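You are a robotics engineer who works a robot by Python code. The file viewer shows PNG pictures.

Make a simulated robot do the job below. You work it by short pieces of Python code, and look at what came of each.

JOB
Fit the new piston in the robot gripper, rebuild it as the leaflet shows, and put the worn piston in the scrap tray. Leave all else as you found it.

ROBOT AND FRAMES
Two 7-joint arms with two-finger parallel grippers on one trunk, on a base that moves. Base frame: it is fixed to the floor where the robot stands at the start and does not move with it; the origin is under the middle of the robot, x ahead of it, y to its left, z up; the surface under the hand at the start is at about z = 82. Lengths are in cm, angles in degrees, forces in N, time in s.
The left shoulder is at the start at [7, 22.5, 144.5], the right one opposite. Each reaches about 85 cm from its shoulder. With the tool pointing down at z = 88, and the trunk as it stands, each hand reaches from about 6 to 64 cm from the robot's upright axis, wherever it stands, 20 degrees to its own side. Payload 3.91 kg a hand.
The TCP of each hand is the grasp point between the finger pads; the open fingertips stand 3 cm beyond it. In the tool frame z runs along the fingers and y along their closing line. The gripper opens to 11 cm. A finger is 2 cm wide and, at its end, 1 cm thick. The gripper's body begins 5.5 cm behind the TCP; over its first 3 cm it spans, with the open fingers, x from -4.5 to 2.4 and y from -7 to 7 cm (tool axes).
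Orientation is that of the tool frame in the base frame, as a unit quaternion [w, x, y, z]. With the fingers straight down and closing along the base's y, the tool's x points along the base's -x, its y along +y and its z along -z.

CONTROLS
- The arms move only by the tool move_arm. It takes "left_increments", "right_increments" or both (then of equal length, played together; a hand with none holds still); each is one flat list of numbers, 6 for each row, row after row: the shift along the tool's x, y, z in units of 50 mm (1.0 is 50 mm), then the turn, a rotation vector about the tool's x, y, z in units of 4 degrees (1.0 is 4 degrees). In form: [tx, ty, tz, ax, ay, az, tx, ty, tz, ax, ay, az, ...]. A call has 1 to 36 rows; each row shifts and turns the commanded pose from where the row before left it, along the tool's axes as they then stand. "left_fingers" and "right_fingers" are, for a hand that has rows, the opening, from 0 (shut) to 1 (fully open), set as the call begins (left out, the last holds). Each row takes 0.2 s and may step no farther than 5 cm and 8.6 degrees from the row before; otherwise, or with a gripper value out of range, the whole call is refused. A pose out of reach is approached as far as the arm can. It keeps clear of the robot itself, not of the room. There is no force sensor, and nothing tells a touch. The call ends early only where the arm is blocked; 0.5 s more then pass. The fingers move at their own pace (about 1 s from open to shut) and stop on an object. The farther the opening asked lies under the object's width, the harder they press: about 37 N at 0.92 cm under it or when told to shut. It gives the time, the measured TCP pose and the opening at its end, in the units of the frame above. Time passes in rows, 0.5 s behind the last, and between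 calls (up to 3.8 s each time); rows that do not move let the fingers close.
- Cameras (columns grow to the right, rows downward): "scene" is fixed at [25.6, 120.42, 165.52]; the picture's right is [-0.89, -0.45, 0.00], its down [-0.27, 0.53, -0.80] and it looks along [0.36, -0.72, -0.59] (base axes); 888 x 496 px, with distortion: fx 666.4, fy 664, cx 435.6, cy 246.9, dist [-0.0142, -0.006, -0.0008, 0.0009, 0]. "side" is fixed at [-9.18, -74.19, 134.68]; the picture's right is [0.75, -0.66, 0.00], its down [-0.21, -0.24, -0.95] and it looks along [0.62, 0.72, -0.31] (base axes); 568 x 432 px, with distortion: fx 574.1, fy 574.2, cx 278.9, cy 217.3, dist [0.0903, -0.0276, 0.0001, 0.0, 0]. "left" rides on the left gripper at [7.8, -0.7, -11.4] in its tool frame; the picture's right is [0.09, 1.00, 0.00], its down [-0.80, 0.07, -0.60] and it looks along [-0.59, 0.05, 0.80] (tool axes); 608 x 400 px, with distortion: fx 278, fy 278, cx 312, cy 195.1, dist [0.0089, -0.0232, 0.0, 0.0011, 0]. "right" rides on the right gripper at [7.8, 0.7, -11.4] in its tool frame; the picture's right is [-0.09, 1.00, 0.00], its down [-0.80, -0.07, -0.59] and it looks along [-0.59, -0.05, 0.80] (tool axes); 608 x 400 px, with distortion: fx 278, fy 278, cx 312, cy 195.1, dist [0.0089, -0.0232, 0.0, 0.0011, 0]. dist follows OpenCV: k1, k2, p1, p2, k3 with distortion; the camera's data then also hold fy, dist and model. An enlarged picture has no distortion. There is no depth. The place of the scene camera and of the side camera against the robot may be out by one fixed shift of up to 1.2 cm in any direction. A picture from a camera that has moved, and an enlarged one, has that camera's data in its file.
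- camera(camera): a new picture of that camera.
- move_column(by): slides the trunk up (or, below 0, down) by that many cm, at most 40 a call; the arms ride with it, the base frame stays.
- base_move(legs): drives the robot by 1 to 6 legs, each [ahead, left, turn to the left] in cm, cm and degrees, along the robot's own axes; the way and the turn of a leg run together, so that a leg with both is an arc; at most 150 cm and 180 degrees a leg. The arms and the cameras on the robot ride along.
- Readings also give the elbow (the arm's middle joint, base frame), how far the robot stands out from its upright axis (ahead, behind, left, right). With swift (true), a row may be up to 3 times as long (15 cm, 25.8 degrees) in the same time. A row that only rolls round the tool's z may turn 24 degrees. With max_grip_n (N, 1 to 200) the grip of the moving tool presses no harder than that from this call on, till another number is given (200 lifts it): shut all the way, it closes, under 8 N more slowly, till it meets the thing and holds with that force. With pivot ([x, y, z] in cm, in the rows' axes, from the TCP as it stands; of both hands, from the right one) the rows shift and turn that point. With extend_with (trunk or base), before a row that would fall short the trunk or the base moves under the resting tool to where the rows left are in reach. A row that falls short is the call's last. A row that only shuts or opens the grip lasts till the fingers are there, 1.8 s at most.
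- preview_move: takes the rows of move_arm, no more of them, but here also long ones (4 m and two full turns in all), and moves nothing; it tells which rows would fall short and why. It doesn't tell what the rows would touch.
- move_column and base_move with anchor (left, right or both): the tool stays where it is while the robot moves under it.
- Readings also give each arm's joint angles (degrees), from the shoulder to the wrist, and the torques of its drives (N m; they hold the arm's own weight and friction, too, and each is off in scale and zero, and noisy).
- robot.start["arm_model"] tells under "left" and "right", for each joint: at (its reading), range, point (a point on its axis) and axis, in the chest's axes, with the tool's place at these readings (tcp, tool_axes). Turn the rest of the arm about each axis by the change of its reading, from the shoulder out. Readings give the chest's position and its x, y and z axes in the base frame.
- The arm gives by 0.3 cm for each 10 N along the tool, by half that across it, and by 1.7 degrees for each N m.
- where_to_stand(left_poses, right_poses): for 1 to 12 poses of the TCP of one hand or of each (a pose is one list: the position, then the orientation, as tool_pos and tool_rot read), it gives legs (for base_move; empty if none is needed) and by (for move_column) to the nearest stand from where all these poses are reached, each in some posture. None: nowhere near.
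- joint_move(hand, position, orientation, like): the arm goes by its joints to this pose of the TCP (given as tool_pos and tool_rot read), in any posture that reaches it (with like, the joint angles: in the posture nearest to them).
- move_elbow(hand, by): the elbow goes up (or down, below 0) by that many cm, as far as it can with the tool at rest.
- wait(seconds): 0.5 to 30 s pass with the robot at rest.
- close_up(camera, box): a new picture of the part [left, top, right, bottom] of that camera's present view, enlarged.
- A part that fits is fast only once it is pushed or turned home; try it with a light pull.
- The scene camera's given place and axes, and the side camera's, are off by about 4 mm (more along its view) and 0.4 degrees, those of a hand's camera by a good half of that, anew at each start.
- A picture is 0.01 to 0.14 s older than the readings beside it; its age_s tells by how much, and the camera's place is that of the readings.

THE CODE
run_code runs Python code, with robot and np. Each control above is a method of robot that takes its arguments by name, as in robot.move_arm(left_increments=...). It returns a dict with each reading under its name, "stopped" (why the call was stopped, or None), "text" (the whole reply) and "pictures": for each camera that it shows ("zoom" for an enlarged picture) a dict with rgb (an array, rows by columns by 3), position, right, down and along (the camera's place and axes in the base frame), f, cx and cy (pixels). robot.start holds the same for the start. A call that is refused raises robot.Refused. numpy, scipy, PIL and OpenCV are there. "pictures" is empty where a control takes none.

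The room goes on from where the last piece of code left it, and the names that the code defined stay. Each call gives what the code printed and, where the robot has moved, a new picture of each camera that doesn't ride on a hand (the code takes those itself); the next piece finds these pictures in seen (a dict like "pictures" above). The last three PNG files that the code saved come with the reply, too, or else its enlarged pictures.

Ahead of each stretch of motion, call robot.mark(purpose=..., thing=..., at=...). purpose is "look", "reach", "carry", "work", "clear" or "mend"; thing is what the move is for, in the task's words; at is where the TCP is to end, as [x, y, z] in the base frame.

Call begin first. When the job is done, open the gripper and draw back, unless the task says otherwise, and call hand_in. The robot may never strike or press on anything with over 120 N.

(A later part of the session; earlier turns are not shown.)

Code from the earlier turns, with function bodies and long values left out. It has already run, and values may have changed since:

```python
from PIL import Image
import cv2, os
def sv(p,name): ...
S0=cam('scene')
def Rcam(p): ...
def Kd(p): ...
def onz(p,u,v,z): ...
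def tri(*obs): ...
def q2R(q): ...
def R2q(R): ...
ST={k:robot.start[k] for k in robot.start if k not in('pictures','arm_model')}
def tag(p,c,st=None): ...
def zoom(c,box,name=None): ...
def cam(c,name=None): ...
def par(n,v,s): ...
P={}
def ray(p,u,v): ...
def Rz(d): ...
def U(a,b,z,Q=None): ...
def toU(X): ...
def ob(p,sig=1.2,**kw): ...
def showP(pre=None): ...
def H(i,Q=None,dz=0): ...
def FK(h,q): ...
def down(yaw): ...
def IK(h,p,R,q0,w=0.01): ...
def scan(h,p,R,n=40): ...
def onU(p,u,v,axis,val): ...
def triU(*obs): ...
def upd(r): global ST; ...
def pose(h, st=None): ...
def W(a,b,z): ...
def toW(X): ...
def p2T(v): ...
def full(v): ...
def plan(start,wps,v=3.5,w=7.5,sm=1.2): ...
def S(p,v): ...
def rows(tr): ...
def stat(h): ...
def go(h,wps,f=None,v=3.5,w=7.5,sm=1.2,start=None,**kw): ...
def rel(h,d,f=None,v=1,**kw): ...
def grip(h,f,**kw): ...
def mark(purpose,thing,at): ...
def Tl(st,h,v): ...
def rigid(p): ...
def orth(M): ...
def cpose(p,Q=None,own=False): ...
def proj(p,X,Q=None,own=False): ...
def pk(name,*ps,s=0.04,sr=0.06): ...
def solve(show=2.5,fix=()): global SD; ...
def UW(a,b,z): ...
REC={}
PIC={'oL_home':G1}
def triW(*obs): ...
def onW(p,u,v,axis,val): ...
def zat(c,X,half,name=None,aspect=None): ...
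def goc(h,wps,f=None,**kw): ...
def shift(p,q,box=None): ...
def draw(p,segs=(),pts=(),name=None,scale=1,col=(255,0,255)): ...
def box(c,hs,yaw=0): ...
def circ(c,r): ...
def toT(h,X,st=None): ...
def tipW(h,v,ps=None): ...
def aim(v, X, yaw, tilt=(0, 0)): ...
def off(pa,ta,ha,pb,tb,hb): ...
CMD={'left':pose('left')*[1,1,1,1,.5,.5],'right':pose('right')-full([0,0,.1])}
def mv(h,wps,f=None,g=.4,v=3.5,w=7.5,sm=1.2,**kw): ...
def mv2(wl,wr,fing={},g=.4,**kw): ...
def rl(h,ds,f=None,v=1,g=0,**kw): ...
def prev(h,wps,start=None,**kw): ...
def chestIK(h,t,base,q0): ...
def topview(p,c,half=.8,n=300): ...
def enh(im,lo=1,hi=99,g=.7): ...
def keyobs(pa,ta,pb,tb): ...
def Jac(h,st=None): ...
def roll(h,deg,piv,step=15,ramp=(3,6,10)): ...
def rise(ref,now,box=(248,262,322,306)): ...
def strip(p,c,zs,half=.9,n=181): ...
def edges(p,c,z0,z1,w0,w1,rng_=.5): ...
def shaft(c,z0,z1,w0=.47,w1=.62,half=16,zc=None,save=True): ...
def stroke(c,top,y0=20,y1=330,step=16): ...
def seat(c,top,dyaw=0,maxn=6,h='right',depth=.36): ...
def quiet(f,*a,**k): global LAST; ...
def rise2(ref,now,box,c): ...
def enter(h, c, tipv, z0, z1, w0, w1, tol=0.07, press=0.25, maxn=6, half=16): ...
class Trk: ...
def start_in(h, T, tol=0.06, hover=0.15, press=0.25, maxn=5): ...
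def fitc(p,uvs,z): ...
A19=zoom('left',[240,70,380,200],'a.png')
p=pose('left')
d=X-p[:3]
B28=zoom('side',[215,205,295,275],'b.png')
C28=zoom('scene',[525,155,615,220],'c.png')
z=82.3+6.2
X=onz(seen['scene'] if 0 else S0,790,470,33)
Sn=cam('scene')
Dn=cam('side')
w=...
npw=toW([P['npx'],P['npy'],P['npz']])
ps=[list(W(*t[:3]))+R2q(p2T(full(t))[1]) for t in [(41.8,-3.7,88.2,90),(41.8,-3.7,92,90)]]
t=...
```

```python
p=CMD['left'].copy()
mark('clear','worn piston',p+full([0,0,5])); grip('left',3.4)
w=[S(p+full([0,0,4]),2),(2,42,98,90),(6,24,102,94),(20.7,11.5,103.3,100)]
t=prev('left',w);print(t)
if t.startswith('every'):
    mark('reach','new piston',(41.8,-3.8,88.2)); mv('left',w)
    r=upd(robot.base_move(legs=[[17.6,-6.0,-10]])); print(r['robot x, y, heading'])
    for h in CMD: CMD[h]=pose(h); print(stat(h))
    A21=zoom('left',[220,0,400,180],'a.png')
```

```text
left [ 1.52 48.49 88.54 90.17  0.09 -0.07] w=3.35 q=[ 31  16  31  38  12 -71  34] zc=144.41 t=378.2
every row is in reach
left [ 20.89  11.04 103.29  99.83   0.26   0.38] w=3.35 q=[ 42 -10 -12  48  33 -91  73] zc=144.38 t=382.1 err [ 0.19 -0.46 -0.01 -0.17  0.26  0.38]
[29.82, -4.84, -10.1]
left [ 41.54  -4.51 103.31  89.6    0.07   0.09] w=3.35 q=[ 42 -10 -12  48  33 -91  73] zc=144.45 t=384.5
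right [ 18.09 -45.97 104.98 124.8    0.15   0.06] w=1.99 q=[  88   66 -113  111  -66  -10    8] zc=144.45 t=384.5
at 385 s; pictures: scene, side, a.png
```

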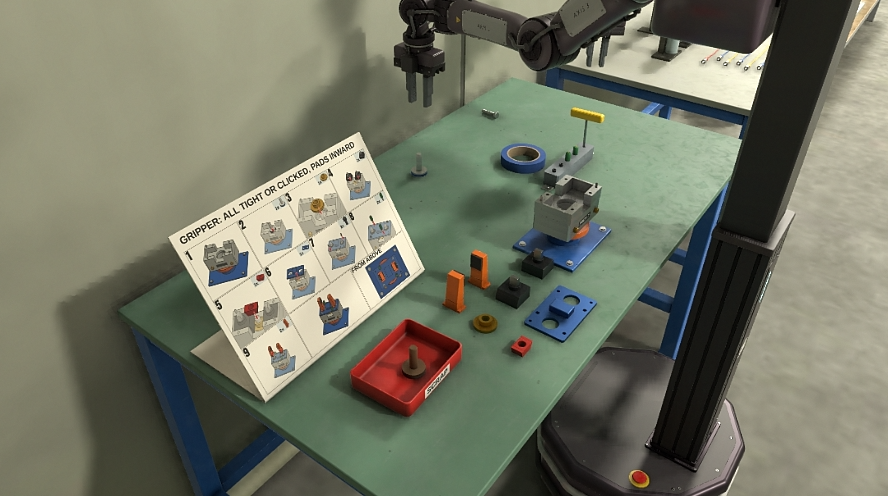

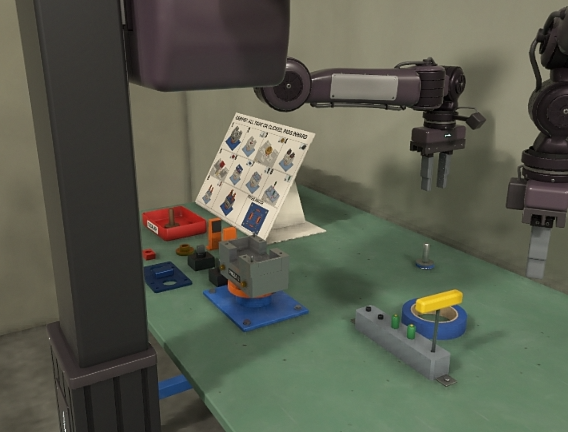

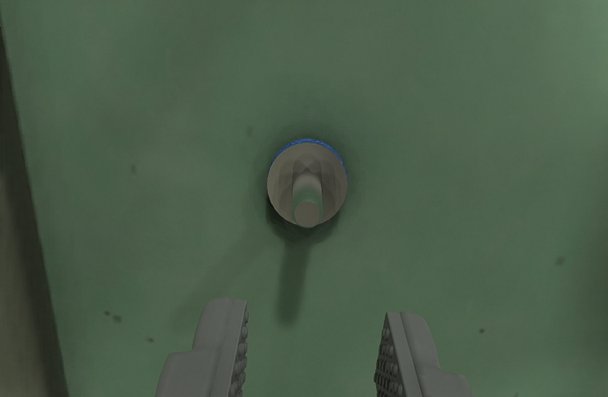

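```python
print(onW(A21,307,214,2,87.55),ST['left_elbow'],ST['right_elbow'])
r=upd(robot.move_column(by=-11))
for h in CMD: CMD[h]=pose(h); print(stat(h))
A22=zoom('left',[240,70,380,200],'a.png'); B29=zat('side',(41.8,-3.8,87),30,'b.png'); C29=zat('scene',(41.8,-3.8,87),30,'c.png')
```

```text
[41.63 -3.74 87.55] [60.52, 6.77, 124.11] [41.2, -56.78, 143.05]
left [41.48 -4.43 92.5  89.69  0.09 -0.07] w=3.35 q=[ 42 -11 -12  48  34 -91  72] zc=133.4 t=386.4
right [ 18.03 -45.93  94.07 124.8    0.11  -0.04] w=1.99 q=[  88   66 -113  111  -66  -10    8] zc=133.4 t=386.4
at 386 s; pictures: scene, side, a.png, b.png, c.png
```

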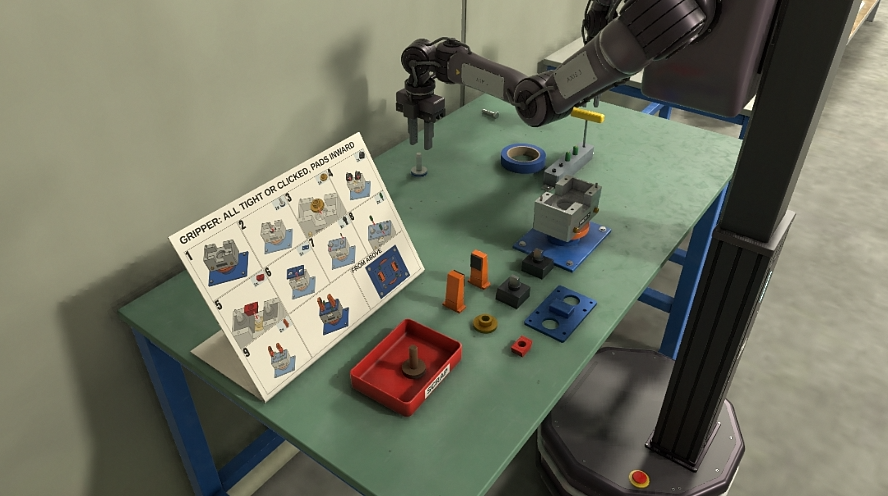

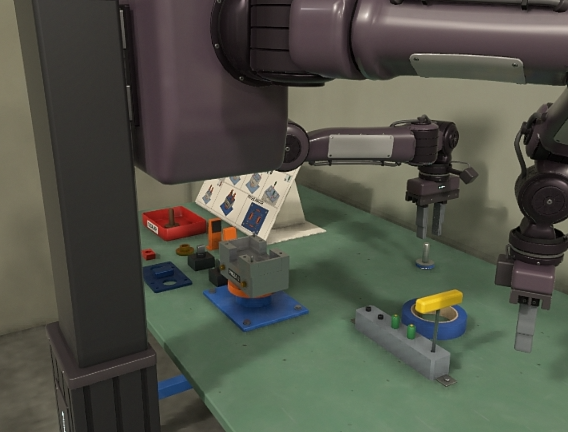

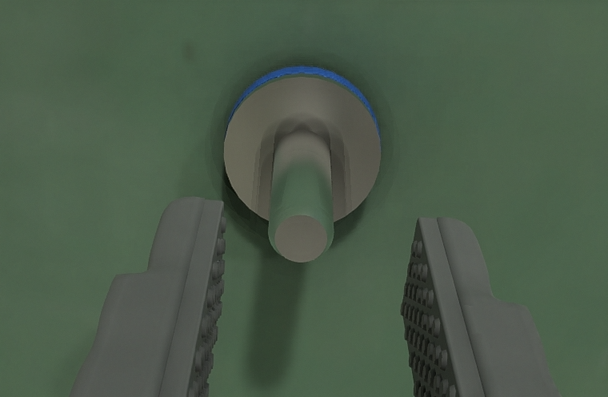

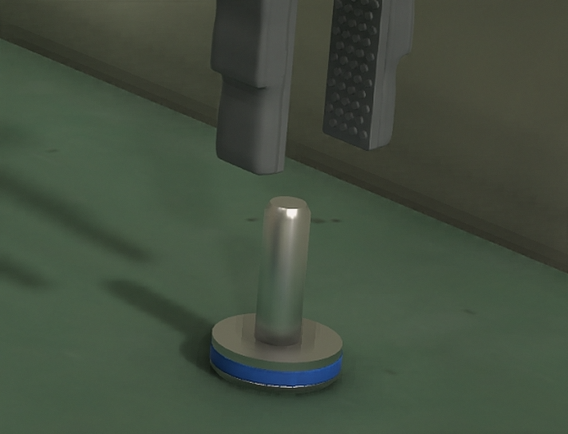

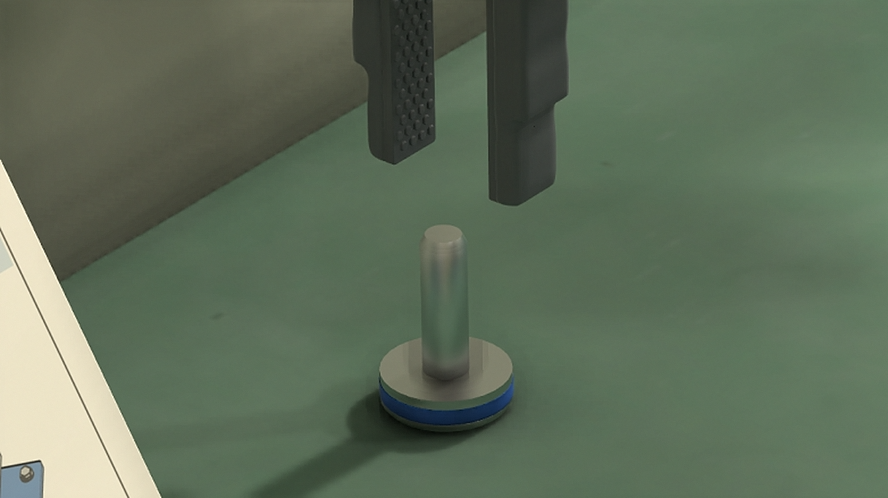

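```python
X,e=triW((A22,300,238),(B29,288,202),(C29,443,233)); print(X,e)
X2=onW(A22,300,238,2,87.6); print(X2)
p=pose('left'); d=X2-p[:3]; d[2]=88.5-p[2]; print(d)
w=[S(CMD['left']+full((d[0],d[1],-1.5,.3)),.9),S(CMD['left']+full((*d,.3)),.8)]
t=prev('left',w);print(t)
if t.startswith('every'):
    mv('left',w); A23=zoom('left',[240,70,380,200],'a.png'); zat('side',(41.8,-3.8,87),30,'b.png')
```

```text
[41.79 -3.8  87.53] [0.07 0.07 0.02]
[41.74 -3.77 87.6 ]
[ 0.26  0.66 -4.  ]
every row is in reach
left [41.65 -3.75 88.37 89.6  -0.09  0.07] w=3.35 q=[ 43 -12  -7  39  30 -83  73] zc=133.39 t=388.9 err [-0.09  0.03 -0.13 -0.39 -0.18  0.15]
at 389 s; pictures: scene, side, a.png, b.png
```

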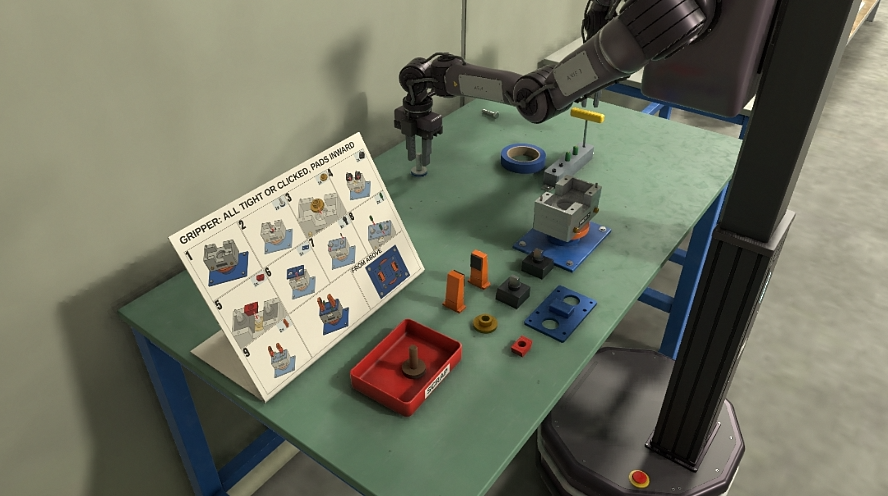

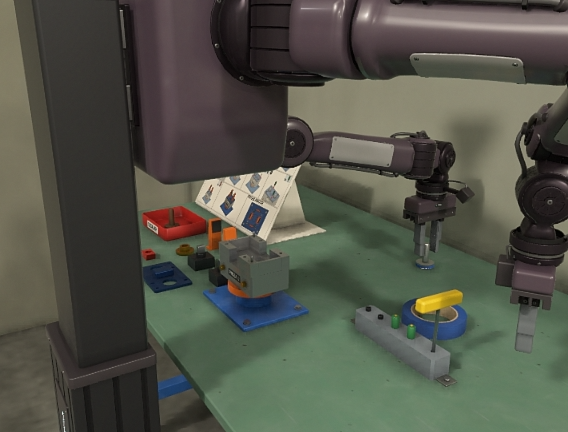

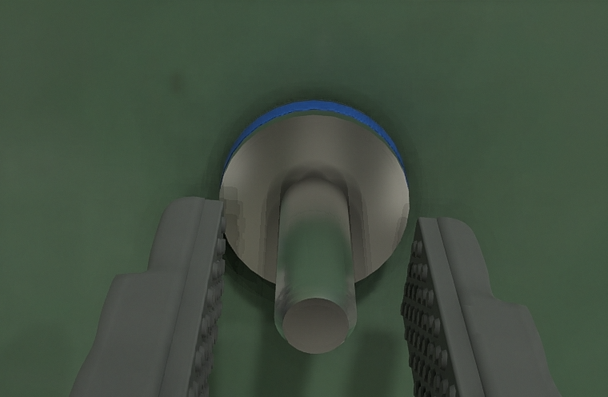

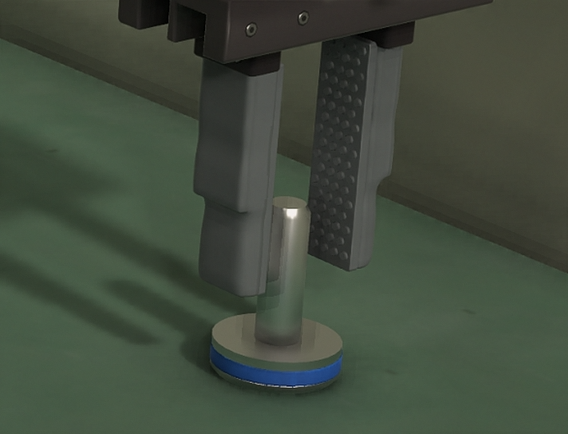

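```python
grip('left',0); REC['np_grip']=pose('left'); PIC['np_grip']=zoom('left',[240,70,380,200],'a.png')
mark('carry','new piston to the gripper',(0,0,94.2))
r=upd(robot.move_column(by=11)); print(stat('left'))
if ST['left_grip_width']>1.1:
    r=upd(robot.base_move(legs=[[-17.6,6.0,10]])); print(r['robot x, y, heading'])
for h in CMD: CMD[h]=pose(h); print(stat(h))
A24=zoom('left',[240,70,380,200],'b.png'); print(shift(PIC['np_grip'],A24,(270,110,360,350)))
```

```text
left [41.64 -3.78 88.26 90.17  0.06  0.25] w=1.25 q=[ 44 -12  -7  39  30 -82  74] zc=133.4 t=389.6
left [41.6  -3.83 99.07 90.33  0.06  0.25] w=1.25 q=[ 43 -12  -7  39  30 -83  74] zc=144.48 t=391.6
[12.3, 2.72, -0.5]
left [ 19.71  11.62  99.43 100.23   0.09  -0.07] w=1.25 q=[ 44 -12  -7  38  29 -82  74] zc=144.34 t=393.0
right [  3.83 -34.04 105.19 134.71  -0.18  -0.18] w=1.99 q=[  88   66 -113  110  -66   -9    8] zc=144.34 t=393.0
(array([  2.85, -61.63]), 0.46)
at 393 s; pictures: scene, side, a.png, b.png
```

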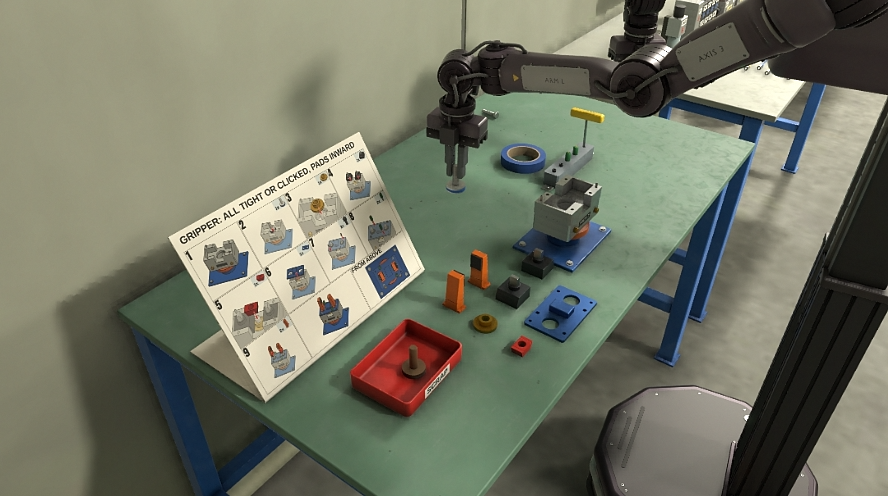

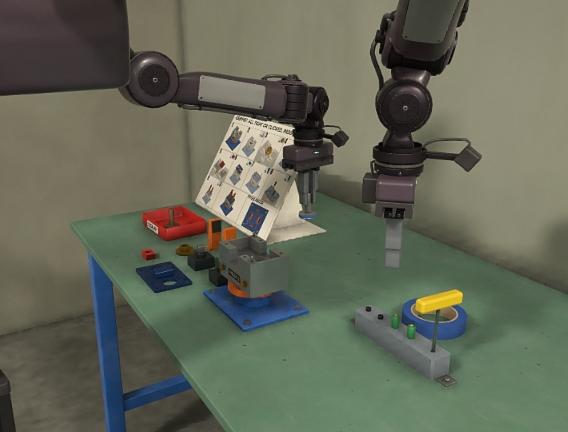

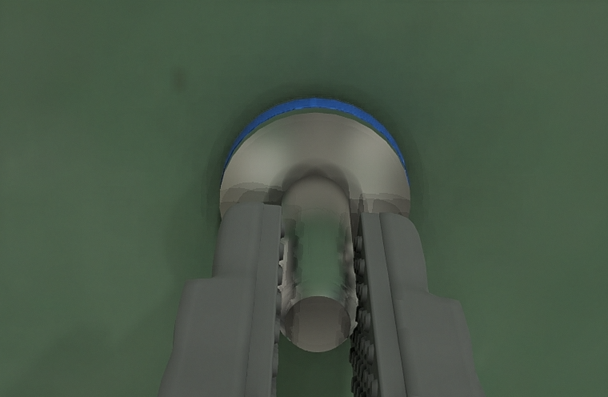

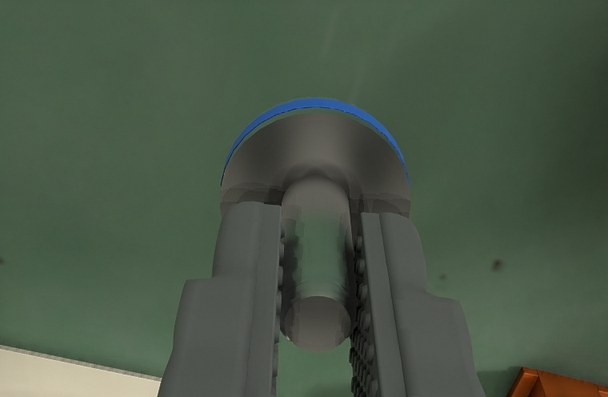

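```python
w=[(9,5,102,94),(-.03,0,102,90),S((-.03,0,100.5,90),1.2),S((-.03,0,98.55,90),.7)]
t=prev('left',w,v=2.6);print(t)
if t.startswith('every'):
    mv('left',w,v=2.6,sm=1.8)
    A25=zoom('left',[250,70,370,190],'a.png'); B30=zoom('side',[220,215,290,275],'b.png'); C30=zoom('scene',[530,170,610,225],'c.png')
```

```text
every row is in reach
left [ 0.35 -0.01 98.35 89.85  0.    0.  ] w=1.25 q=[  9   2 -42  91  47 -99  75] zc=144.45 t=397.0 err [ 0.38 -0.01 -0.2  -0.15  0.    0.  ]
at 397 s; pictures: scene, side, a.png, b.png, c.png
```

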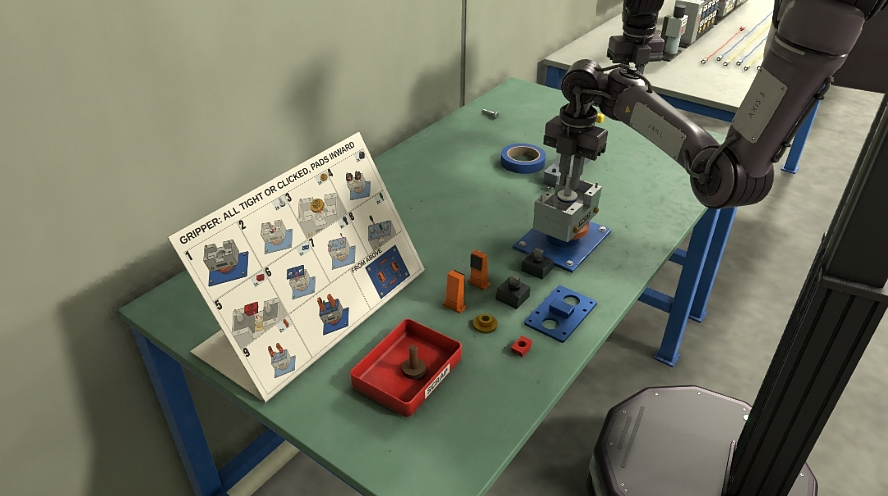

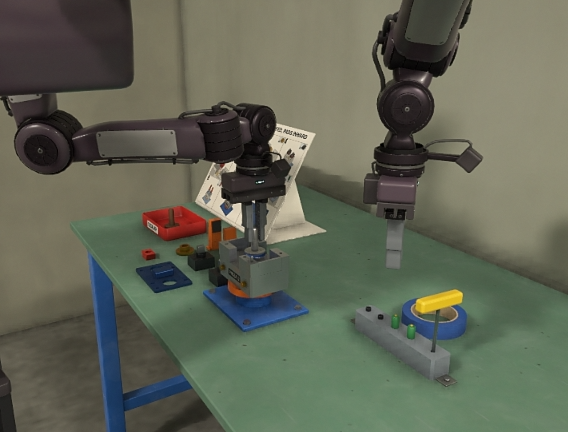

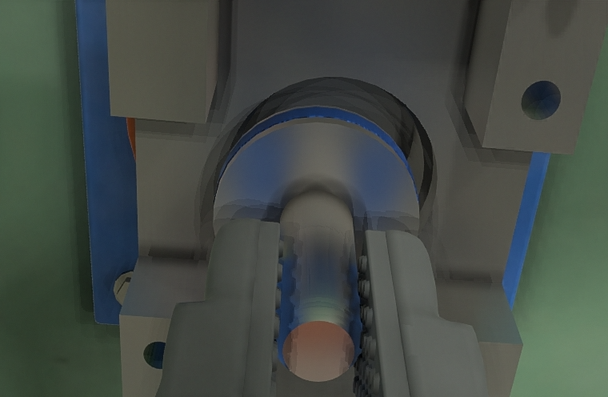

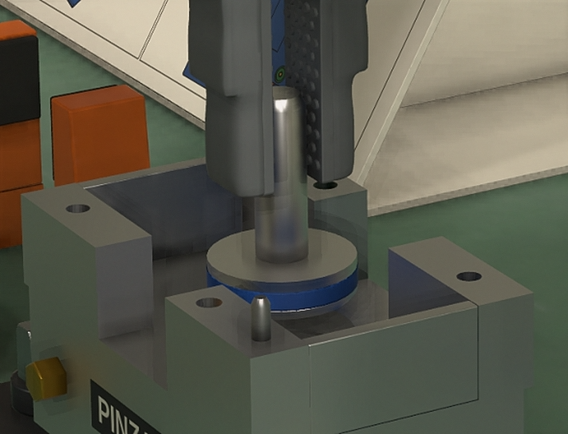

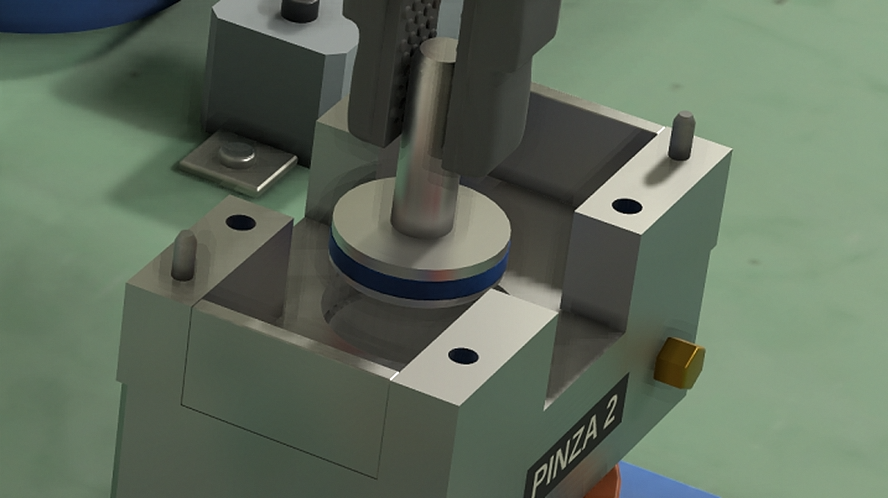

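```python
BORE=np.array([-.035,-.03,91.0])
X,e=triW((B30,282,255.5),(C30,421.5,224)); X1,e1=triW((B30,283,93),(C30,440,50)); print(X,e,X1,e1)
c,r,e=fitc(A25,[(330,77),(437,180),(270,98),(400,104)],91.0); print('bore by hand cam',c,r,e, 'rod top by hand cam',onW(A25,319,351,2,X1[2]), fitc(A25,[(214,222),(419,215),(316,122),(250,148)],X[2]))
d=BORE-(X-[0,0,.95]); print(d)
T=Trk((0,0,94),28,(205,0,365,190),(345,0,560,170),d,[B30,C30]); T.pics=lambda:[zoom('side',[220,215,290,275]),zoom('scene',[530,170,610,225])]
rl('left',[S((d[0]*.9,d[1]*.9,-.6),.4),S((d[0]*.9,d[1]*.9,d[2]-.35),.4)])
d=T.d()
```

```text
[ 0.28 -0.14 93.13] [0.01 0.01] [ 0.39 -0.12 97.65] [0.02 0.02]
bore by hand cam [ 0.02  0.16 91.  ] 2.2444068150267746 0.028663925364445397 rod top by hand cam [ 0.32  0.05 97.65] (array([ 0.33,  0.06, 93.13]), np.float64(1.9666408608702612), np.float64(0.02367591877058639))
[-0.32  0.11 -1.18]
left [ 0.09  0.06 96.85 89.85  0.    0.  ] w=1.25 q=[  7   0 -40  89  47 -96  74] zc=144.45 t=398.4 err [ 0.25 -0.04 -0.09 -0.09  0.    0.  ]
  to hole [-0.15 -0.03  0.34] match [0.86, 0.79] res 0.2
at 398 s; pictures: scene, side, a.png
```

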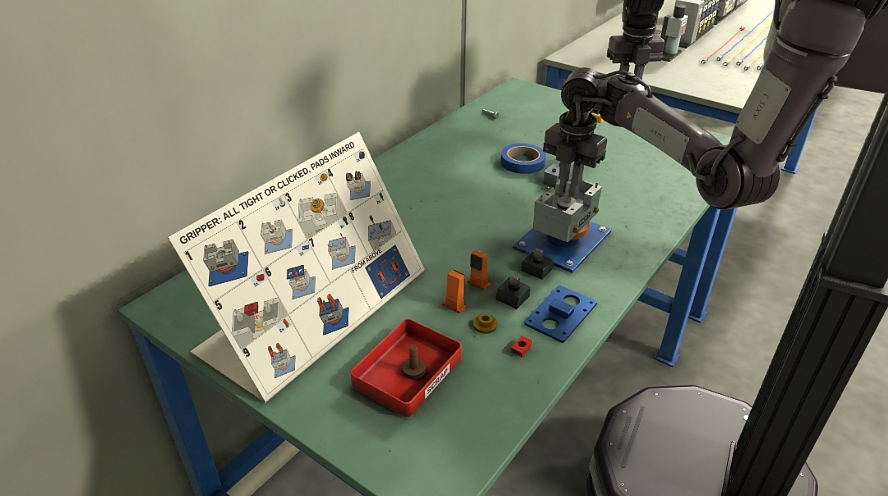

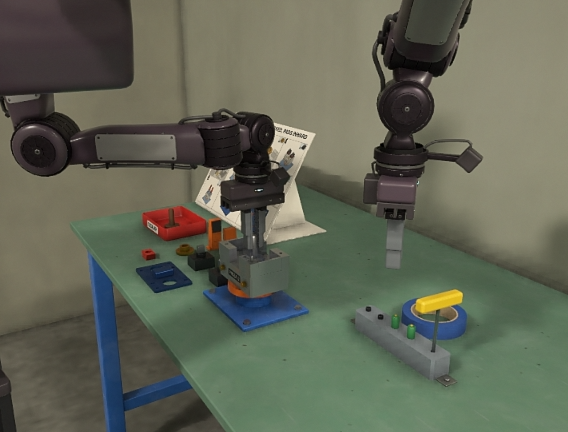

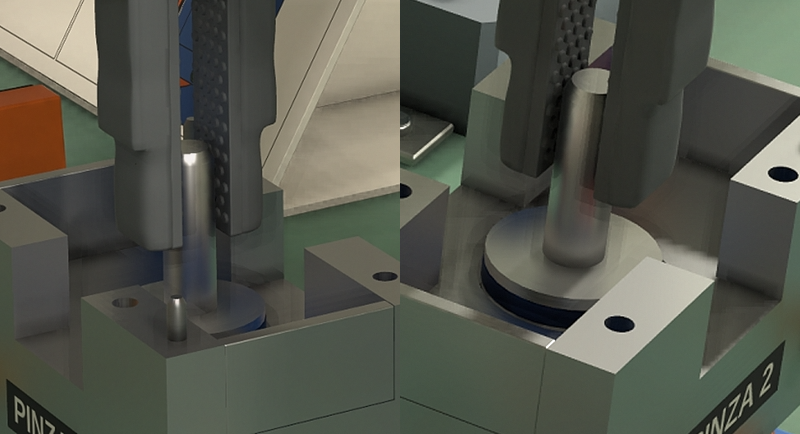

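```python
mark('work','slide the new piston into the bore',(0,0,94.2))
rl('left',[S((-.14,-.02,-.2),.15),S((-.14,-.02,-1.0),.25)])
d=T.d(); A26=zoom('left',[250,70,370,190],'b.png'); print(ST['left_joint torques'])
```

```text
left [ 0.09 -0.09 96.03 89.85 -0.09  0.07] w=1.25 q=[  6  -1 -40  88  46 -95  73] zc=144.37 t=399.9 err [ 0.39 -0.16  0.09 -0.09 -0.09  0.07]
  to hole [-0.01  0.1   1.07] match [0.78, 0.69] res 0.0
[8.21, -6.25, 0.64, 6.8, 0.11, 0.22, -0.1]
at 400 s; pictures: scene, side, a.png, b.png
```

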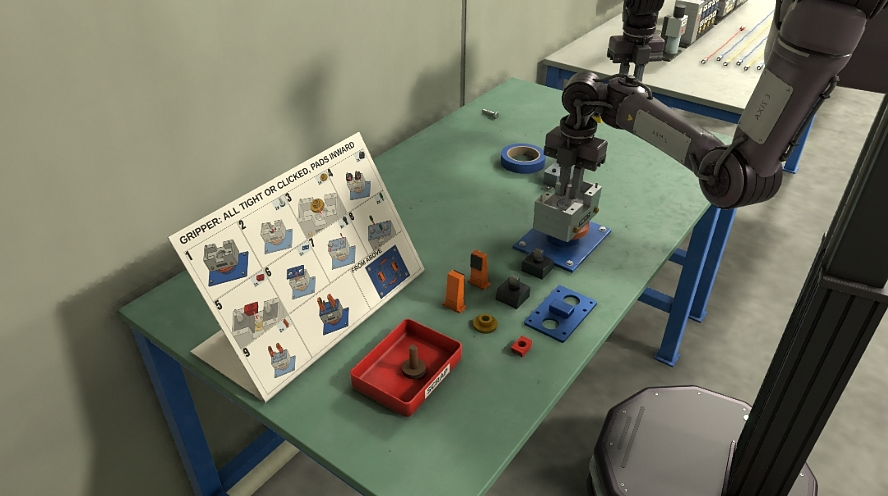

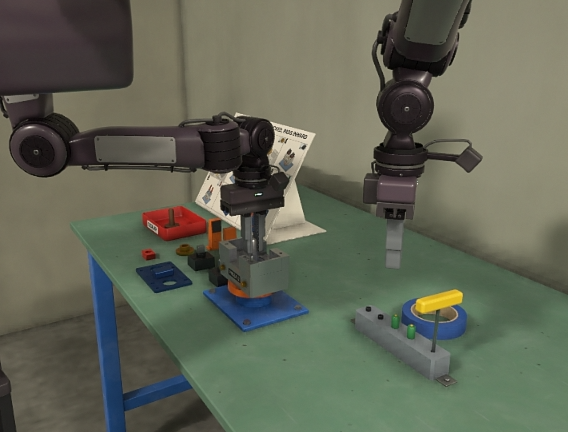

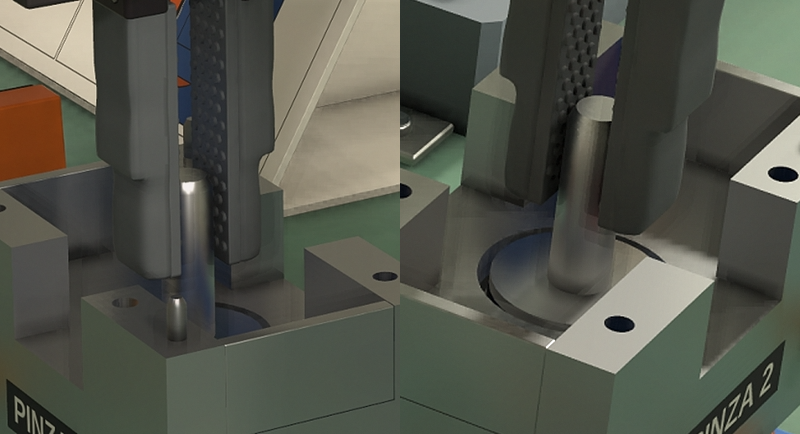

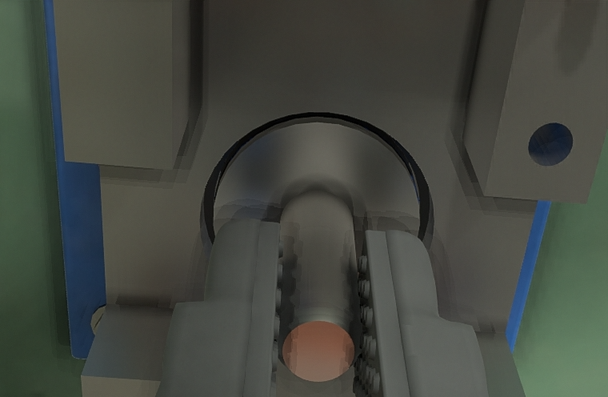

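```python
rl('left',[S((0.02,.1,-.2),.15),S((0.02,.1,-1.0),.25)])
def rodtop(name='a.png'):
    b=zoom('side',[220,215,290,275]);c=zoom('scene',[530,170,610,225]); Image.fromarray(np.hstack([b['rgb'][:434,84:484],c['rgb'][32:466,244:644]])).save(name); return b,c
b_,c_=rodtop(); A26=zoom('left',[250,70,370,190],'b.png'); print(ST['left_joint torques'])
```

```text
left [-0.05  0.09 95.88 90.01 -0.21 -0.42] w=1.26 q=[  6  -1 -38  88  46 -94  72] zc=144.52 t=401.3 err [ 0.24 -0.08  0.94  0.07 -0.21 -0.42]
[3.68, -5.16, -0.39, 1.64, -0.22, 0.72, -0.17]
at 401 s; pictures: scene, side, a.png, b.png
```

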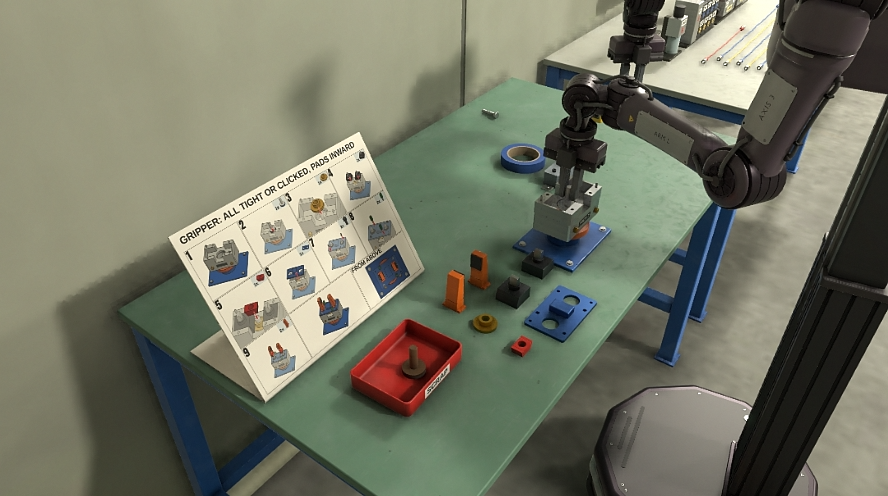

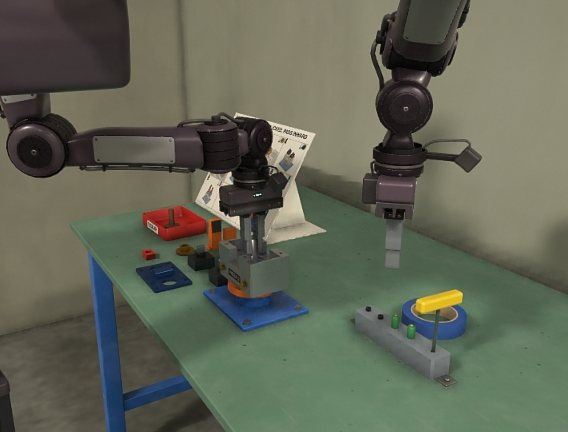

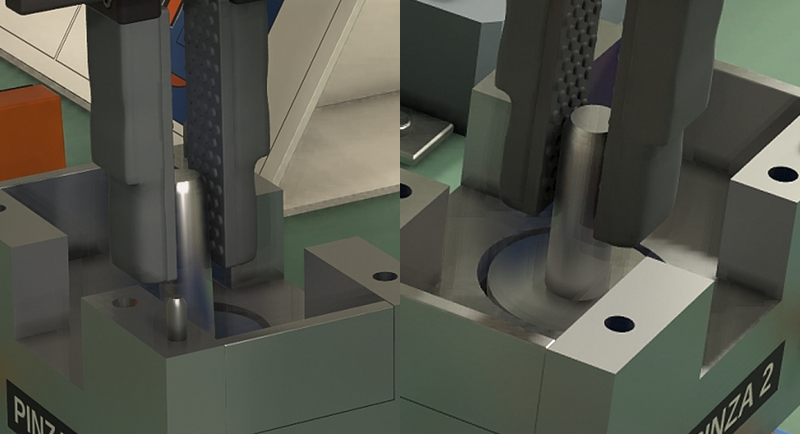

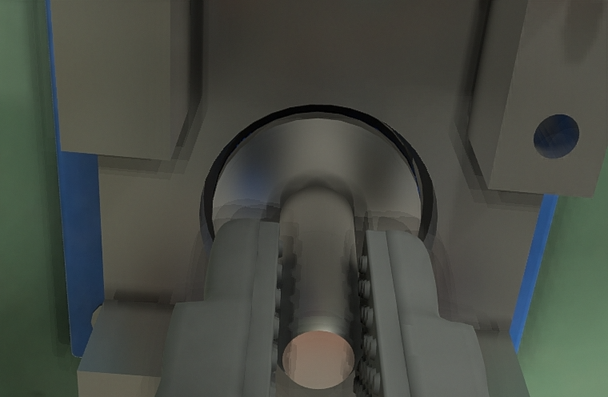

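```python
mark('mend','new piston: ease off and centre it in the bore',pose('left'))
rl('left',[S((0,0,1.05),.3)])
b_,c_=rodtop(); A26=zoom('left',[250,70,370,190]); Image.fromarray(cv2.resize(enh(A26['rgb'][60:397,150:480]),None,fx=3,fy=3,interpolation=cv2.INTER_CUBIC)).save('b.png'); print(ST['left_joint torques'])
Image.fromarray(cv2.resize(enh(c_['rgb'][100:400,290:560]),None,fx=3,fy=3,interpolation=cv2.INTER_CUBIC)).save('c.png')
```

```text
left [-0.    0.07 95.93 89.85  0.07  0.09] w=1.25 q=[  6   0 -39  88  46 -95  73] zc=144.44 t=402.6 err [ 0.28 -0.1  -0.06 -0.09  0.07  0.09]
[8.95, -6.17, 0.27, 8.03, 0.26, -0.18, -0.07]
at 403 s; pictures: scene, side, a.png, b.png, c.png
```

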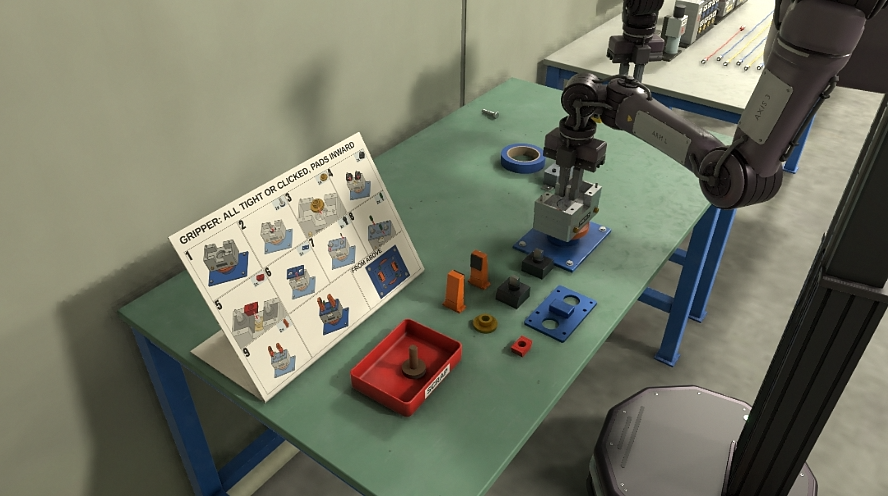

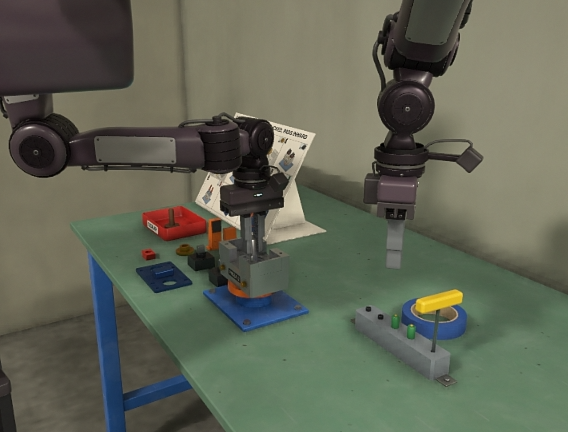

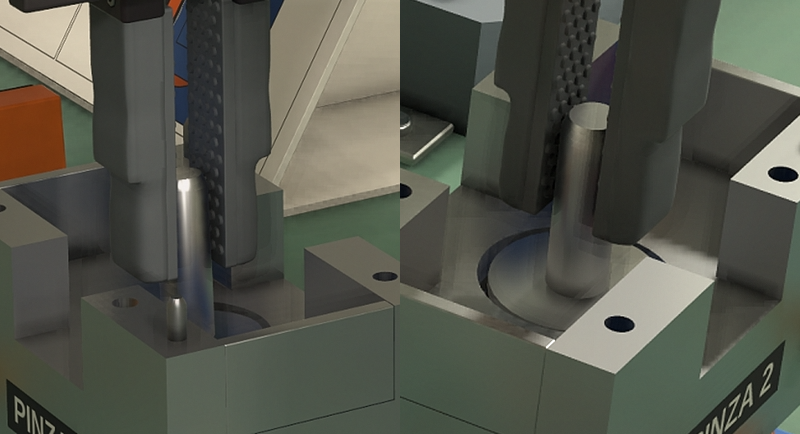

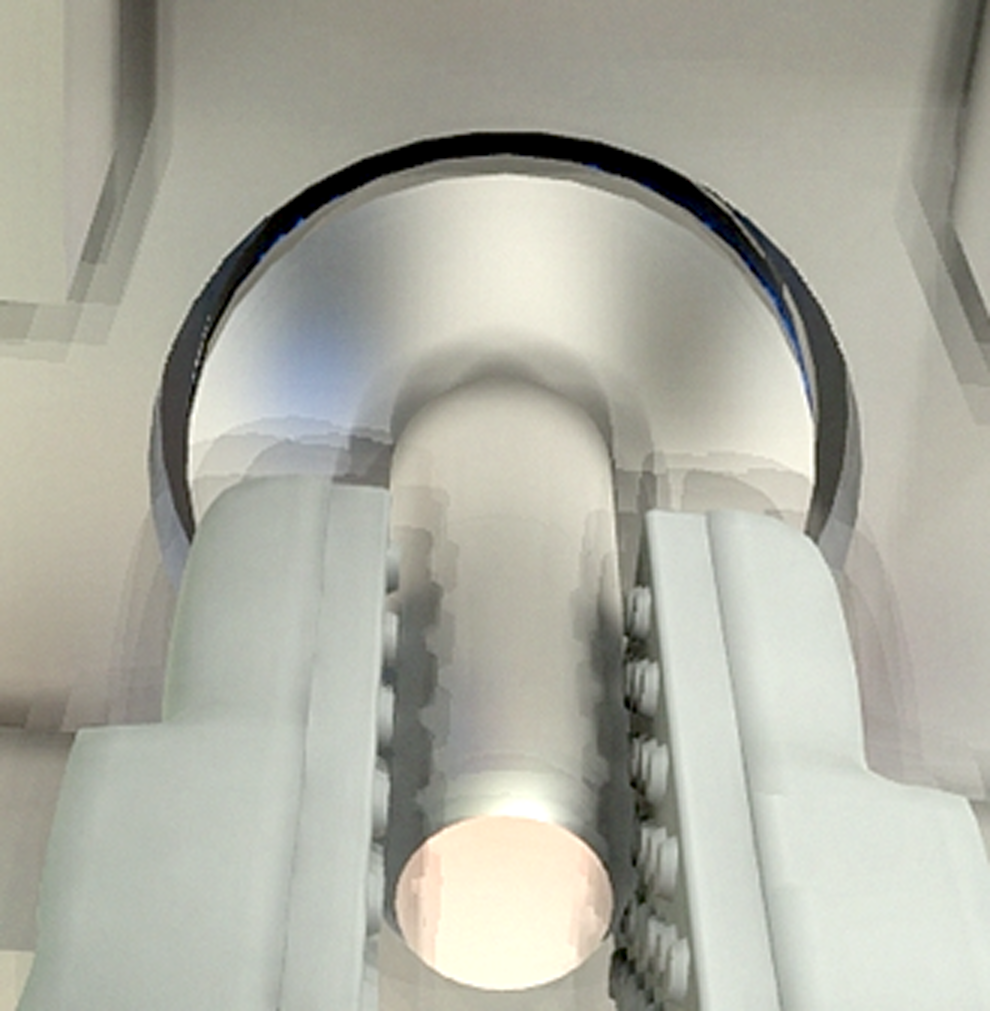

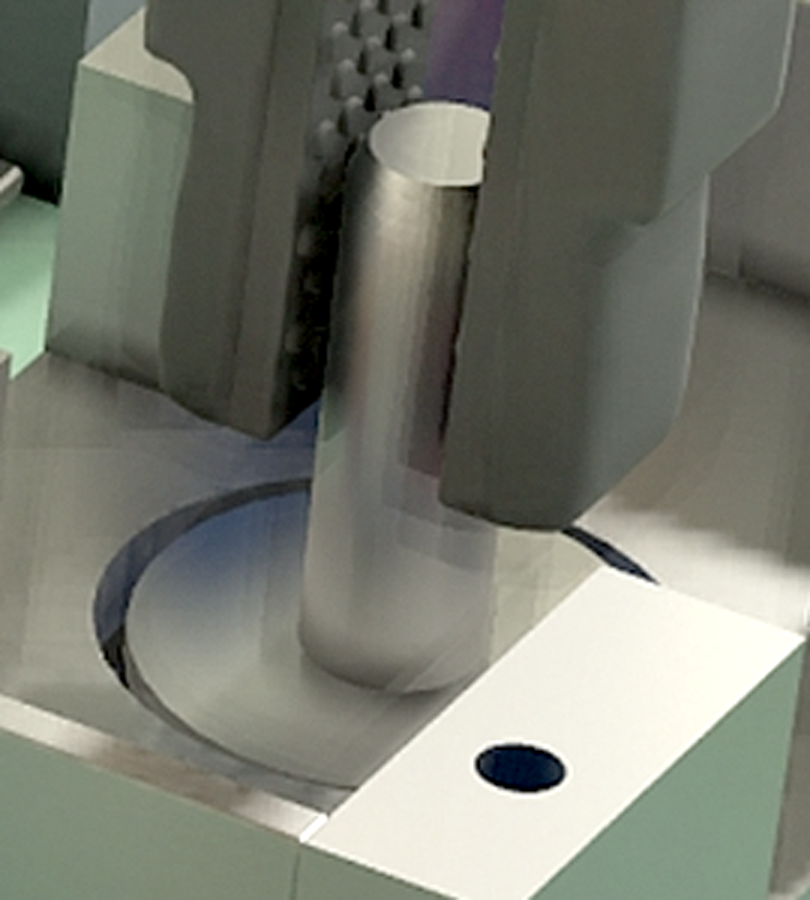

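```python
f3=lambda u,v:((u+.5)/3-.5+150,(v+.5)/3-.5+60)
g3=lambda u,v:((u+.5)/3-.5+290,(v+.5)/3-.5+100)
rim=fitc(A26,[f3(*x) for x in [(149,455),(859,470),(505,130),(270,211),(742,212)]],91.0); print('rim',rim)
top,e=triW((b_,268.5,173),(c_,*g3(437,144))); print('rod top fixed',top,e)
for z in (90.75,90.85): print('disc',fitc(A26,[f3(*x) for x in [(187,450),(816,460),(505,174),(300,232)]],z))
print('rod top hand',onW(A26,*f3(505,903),2,top[2]))
print('rim scene',fitc(c_,[g3(*x) for x in [(92,615),(310,477),(650,572),(170,512),(125,688)]],91.0))
print('disc scene',fitc(c_,[g3(*x) for x in [(127,625),(330,785),(200,735),(160,690)]],top[2]-4.52))
```

```text
rim (array([-0.03, -0.04, 91.  ]), np.float64(2.2294113765720898), np.float64(0.00614049192849242))
rod top fixed [ 0.07  0.16 95.39] [0.02 0.02]
disc (array([-0.01,  0.07, 90.75]), np.float64(2.0088335493783354), np.float64(0.0274716440741547))
disc (array([-0.01,  0.03, 90.85]), np.float64(1.9965466545765733), np.float64(0.027303615617603416))
rod top hand [-0.01  0.23 95.39]
rim scene (array([-0.08,  0.02, 91.  ]), np.float64(2.2655707896385873), np.float64(0.0029208098426281026))
disc scene (array([-0.15, -0.07, 90.87]), np.float64(2.075359426494452), np.float64(0.045350864907045985))
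at 403 s; pictures: none, as the robot has not moved
```

```python
dT=np.array([0,0,5.6]); q=CMD['left'].copy(); X=tipW('left',dT,q)
t=aim(dT,X+[-.02,-.02,.1],q[3],(q[4]+2.4,q[5]))
mv('left',[S(t,.1)],g=0,w=.8)
def look_p():
    global A26,b_,c_
    b_,c_=rodtop(); A26=zoom('left',[250,70,370,190]); Image.fromarray(cv2.resize(enh(A26['rgb'][60:397,150:480]),None,fx=3,fy=3,interpolation=cv2.INTER_CUBIC)).save('b.png'); print(ST['left_joint torques'])
mark('work','slide the new piston into the bore',(0,0,94.2))
rl('left',[S((0,0,-.7),.15)]); look_p()
```

```text
left [ 0.02 -0.12 96.15 89.76  2.11  0.02] w=1.25 q=[  8   1 -43  88  47 -96  75] zc=144.46 t=403.6 err [ 0.32 -0.04  0.06 -0.18 -0.29  0.02]
left [-0.03 -0.11 95.91 89.76  2.13 -0.14] w=1.25 q=[  8   0 -42  87  47 -95  75] zc=144.43 t=405.0 err [ 0.27 -0.03  0.52 -0.18 -0.27 -0.14]
[4.32, -6.0, -0.22, 3.02, -0.13, 0.31, -0.15]
at 405 s; pictures: scene, side, a.png, b.png
```

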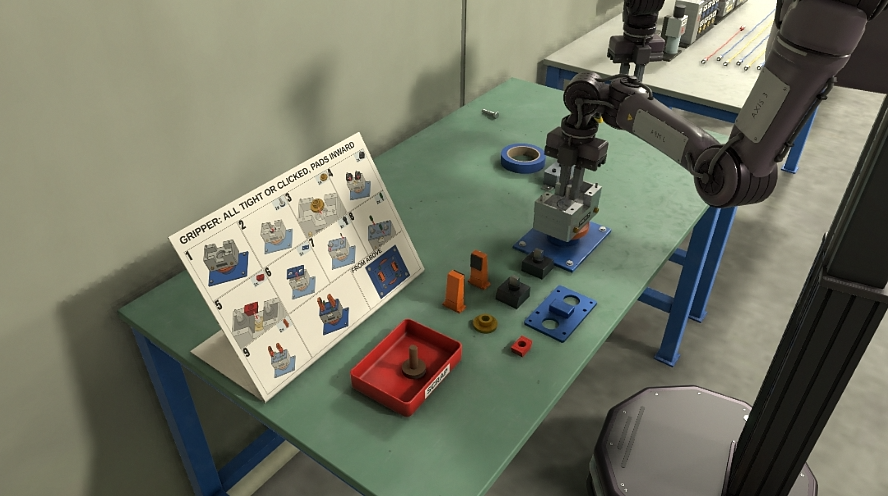

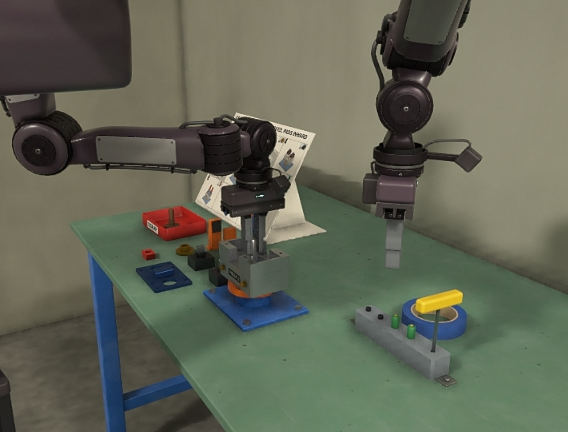

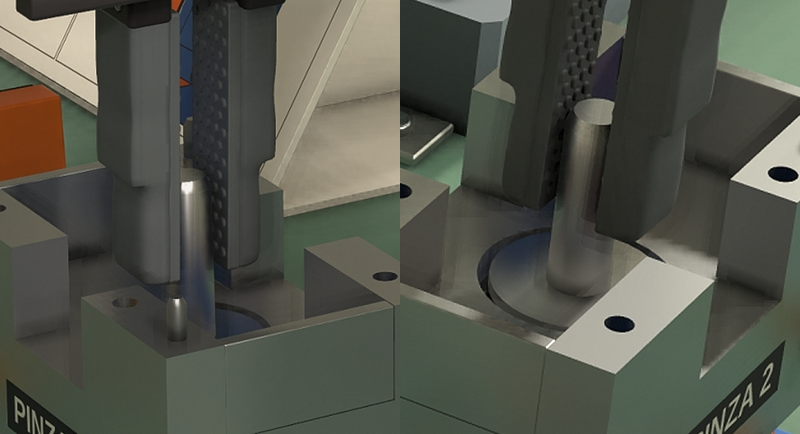

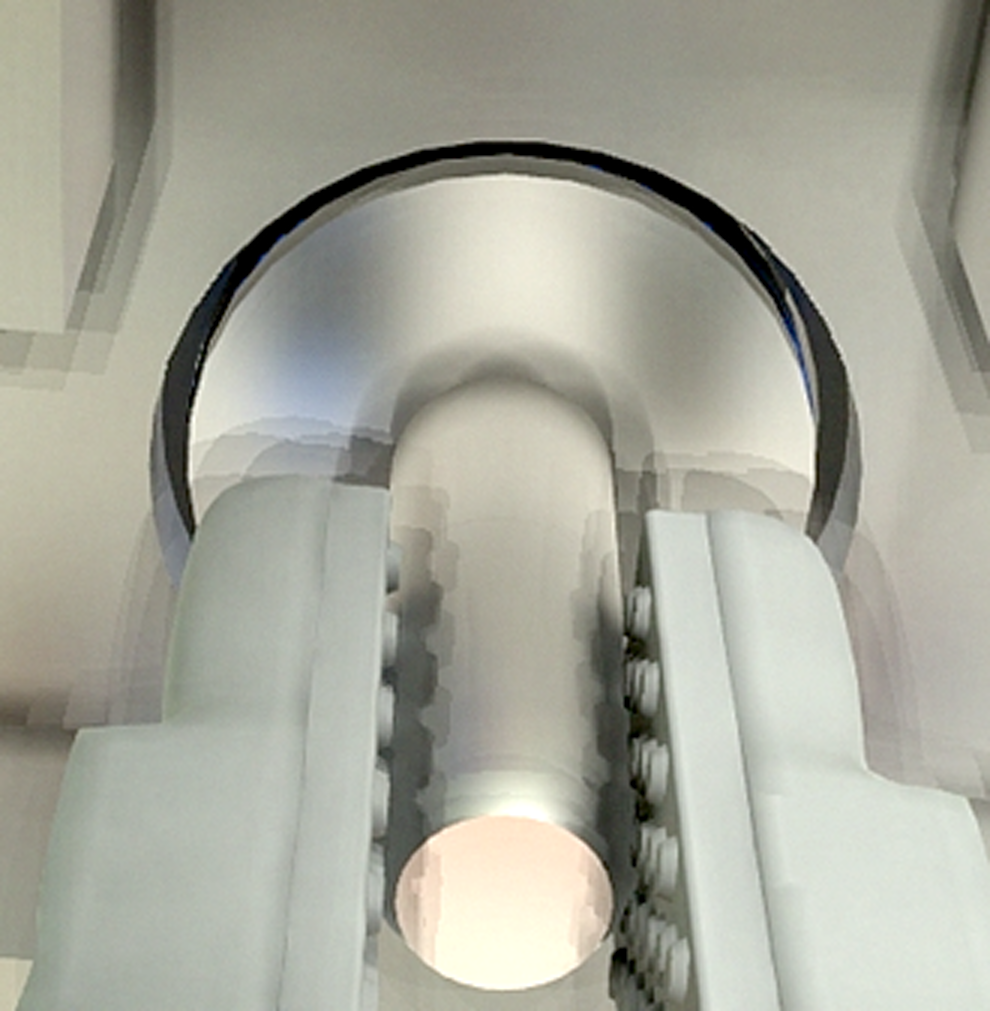

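```python
import inspect
print(CMD['left'], pose('left'))
look_p()
```

```text
[-0.3  -0.08 95.39 89.94  2.4   0.  ] [-0.03 -0.11 95.91 89.76  2.13 -0.14]
[4.32, -6.0, -0.22, 3.02, -0.13, 0.31, -0.15]
at 405 s; pictures: a.png, b.png
```

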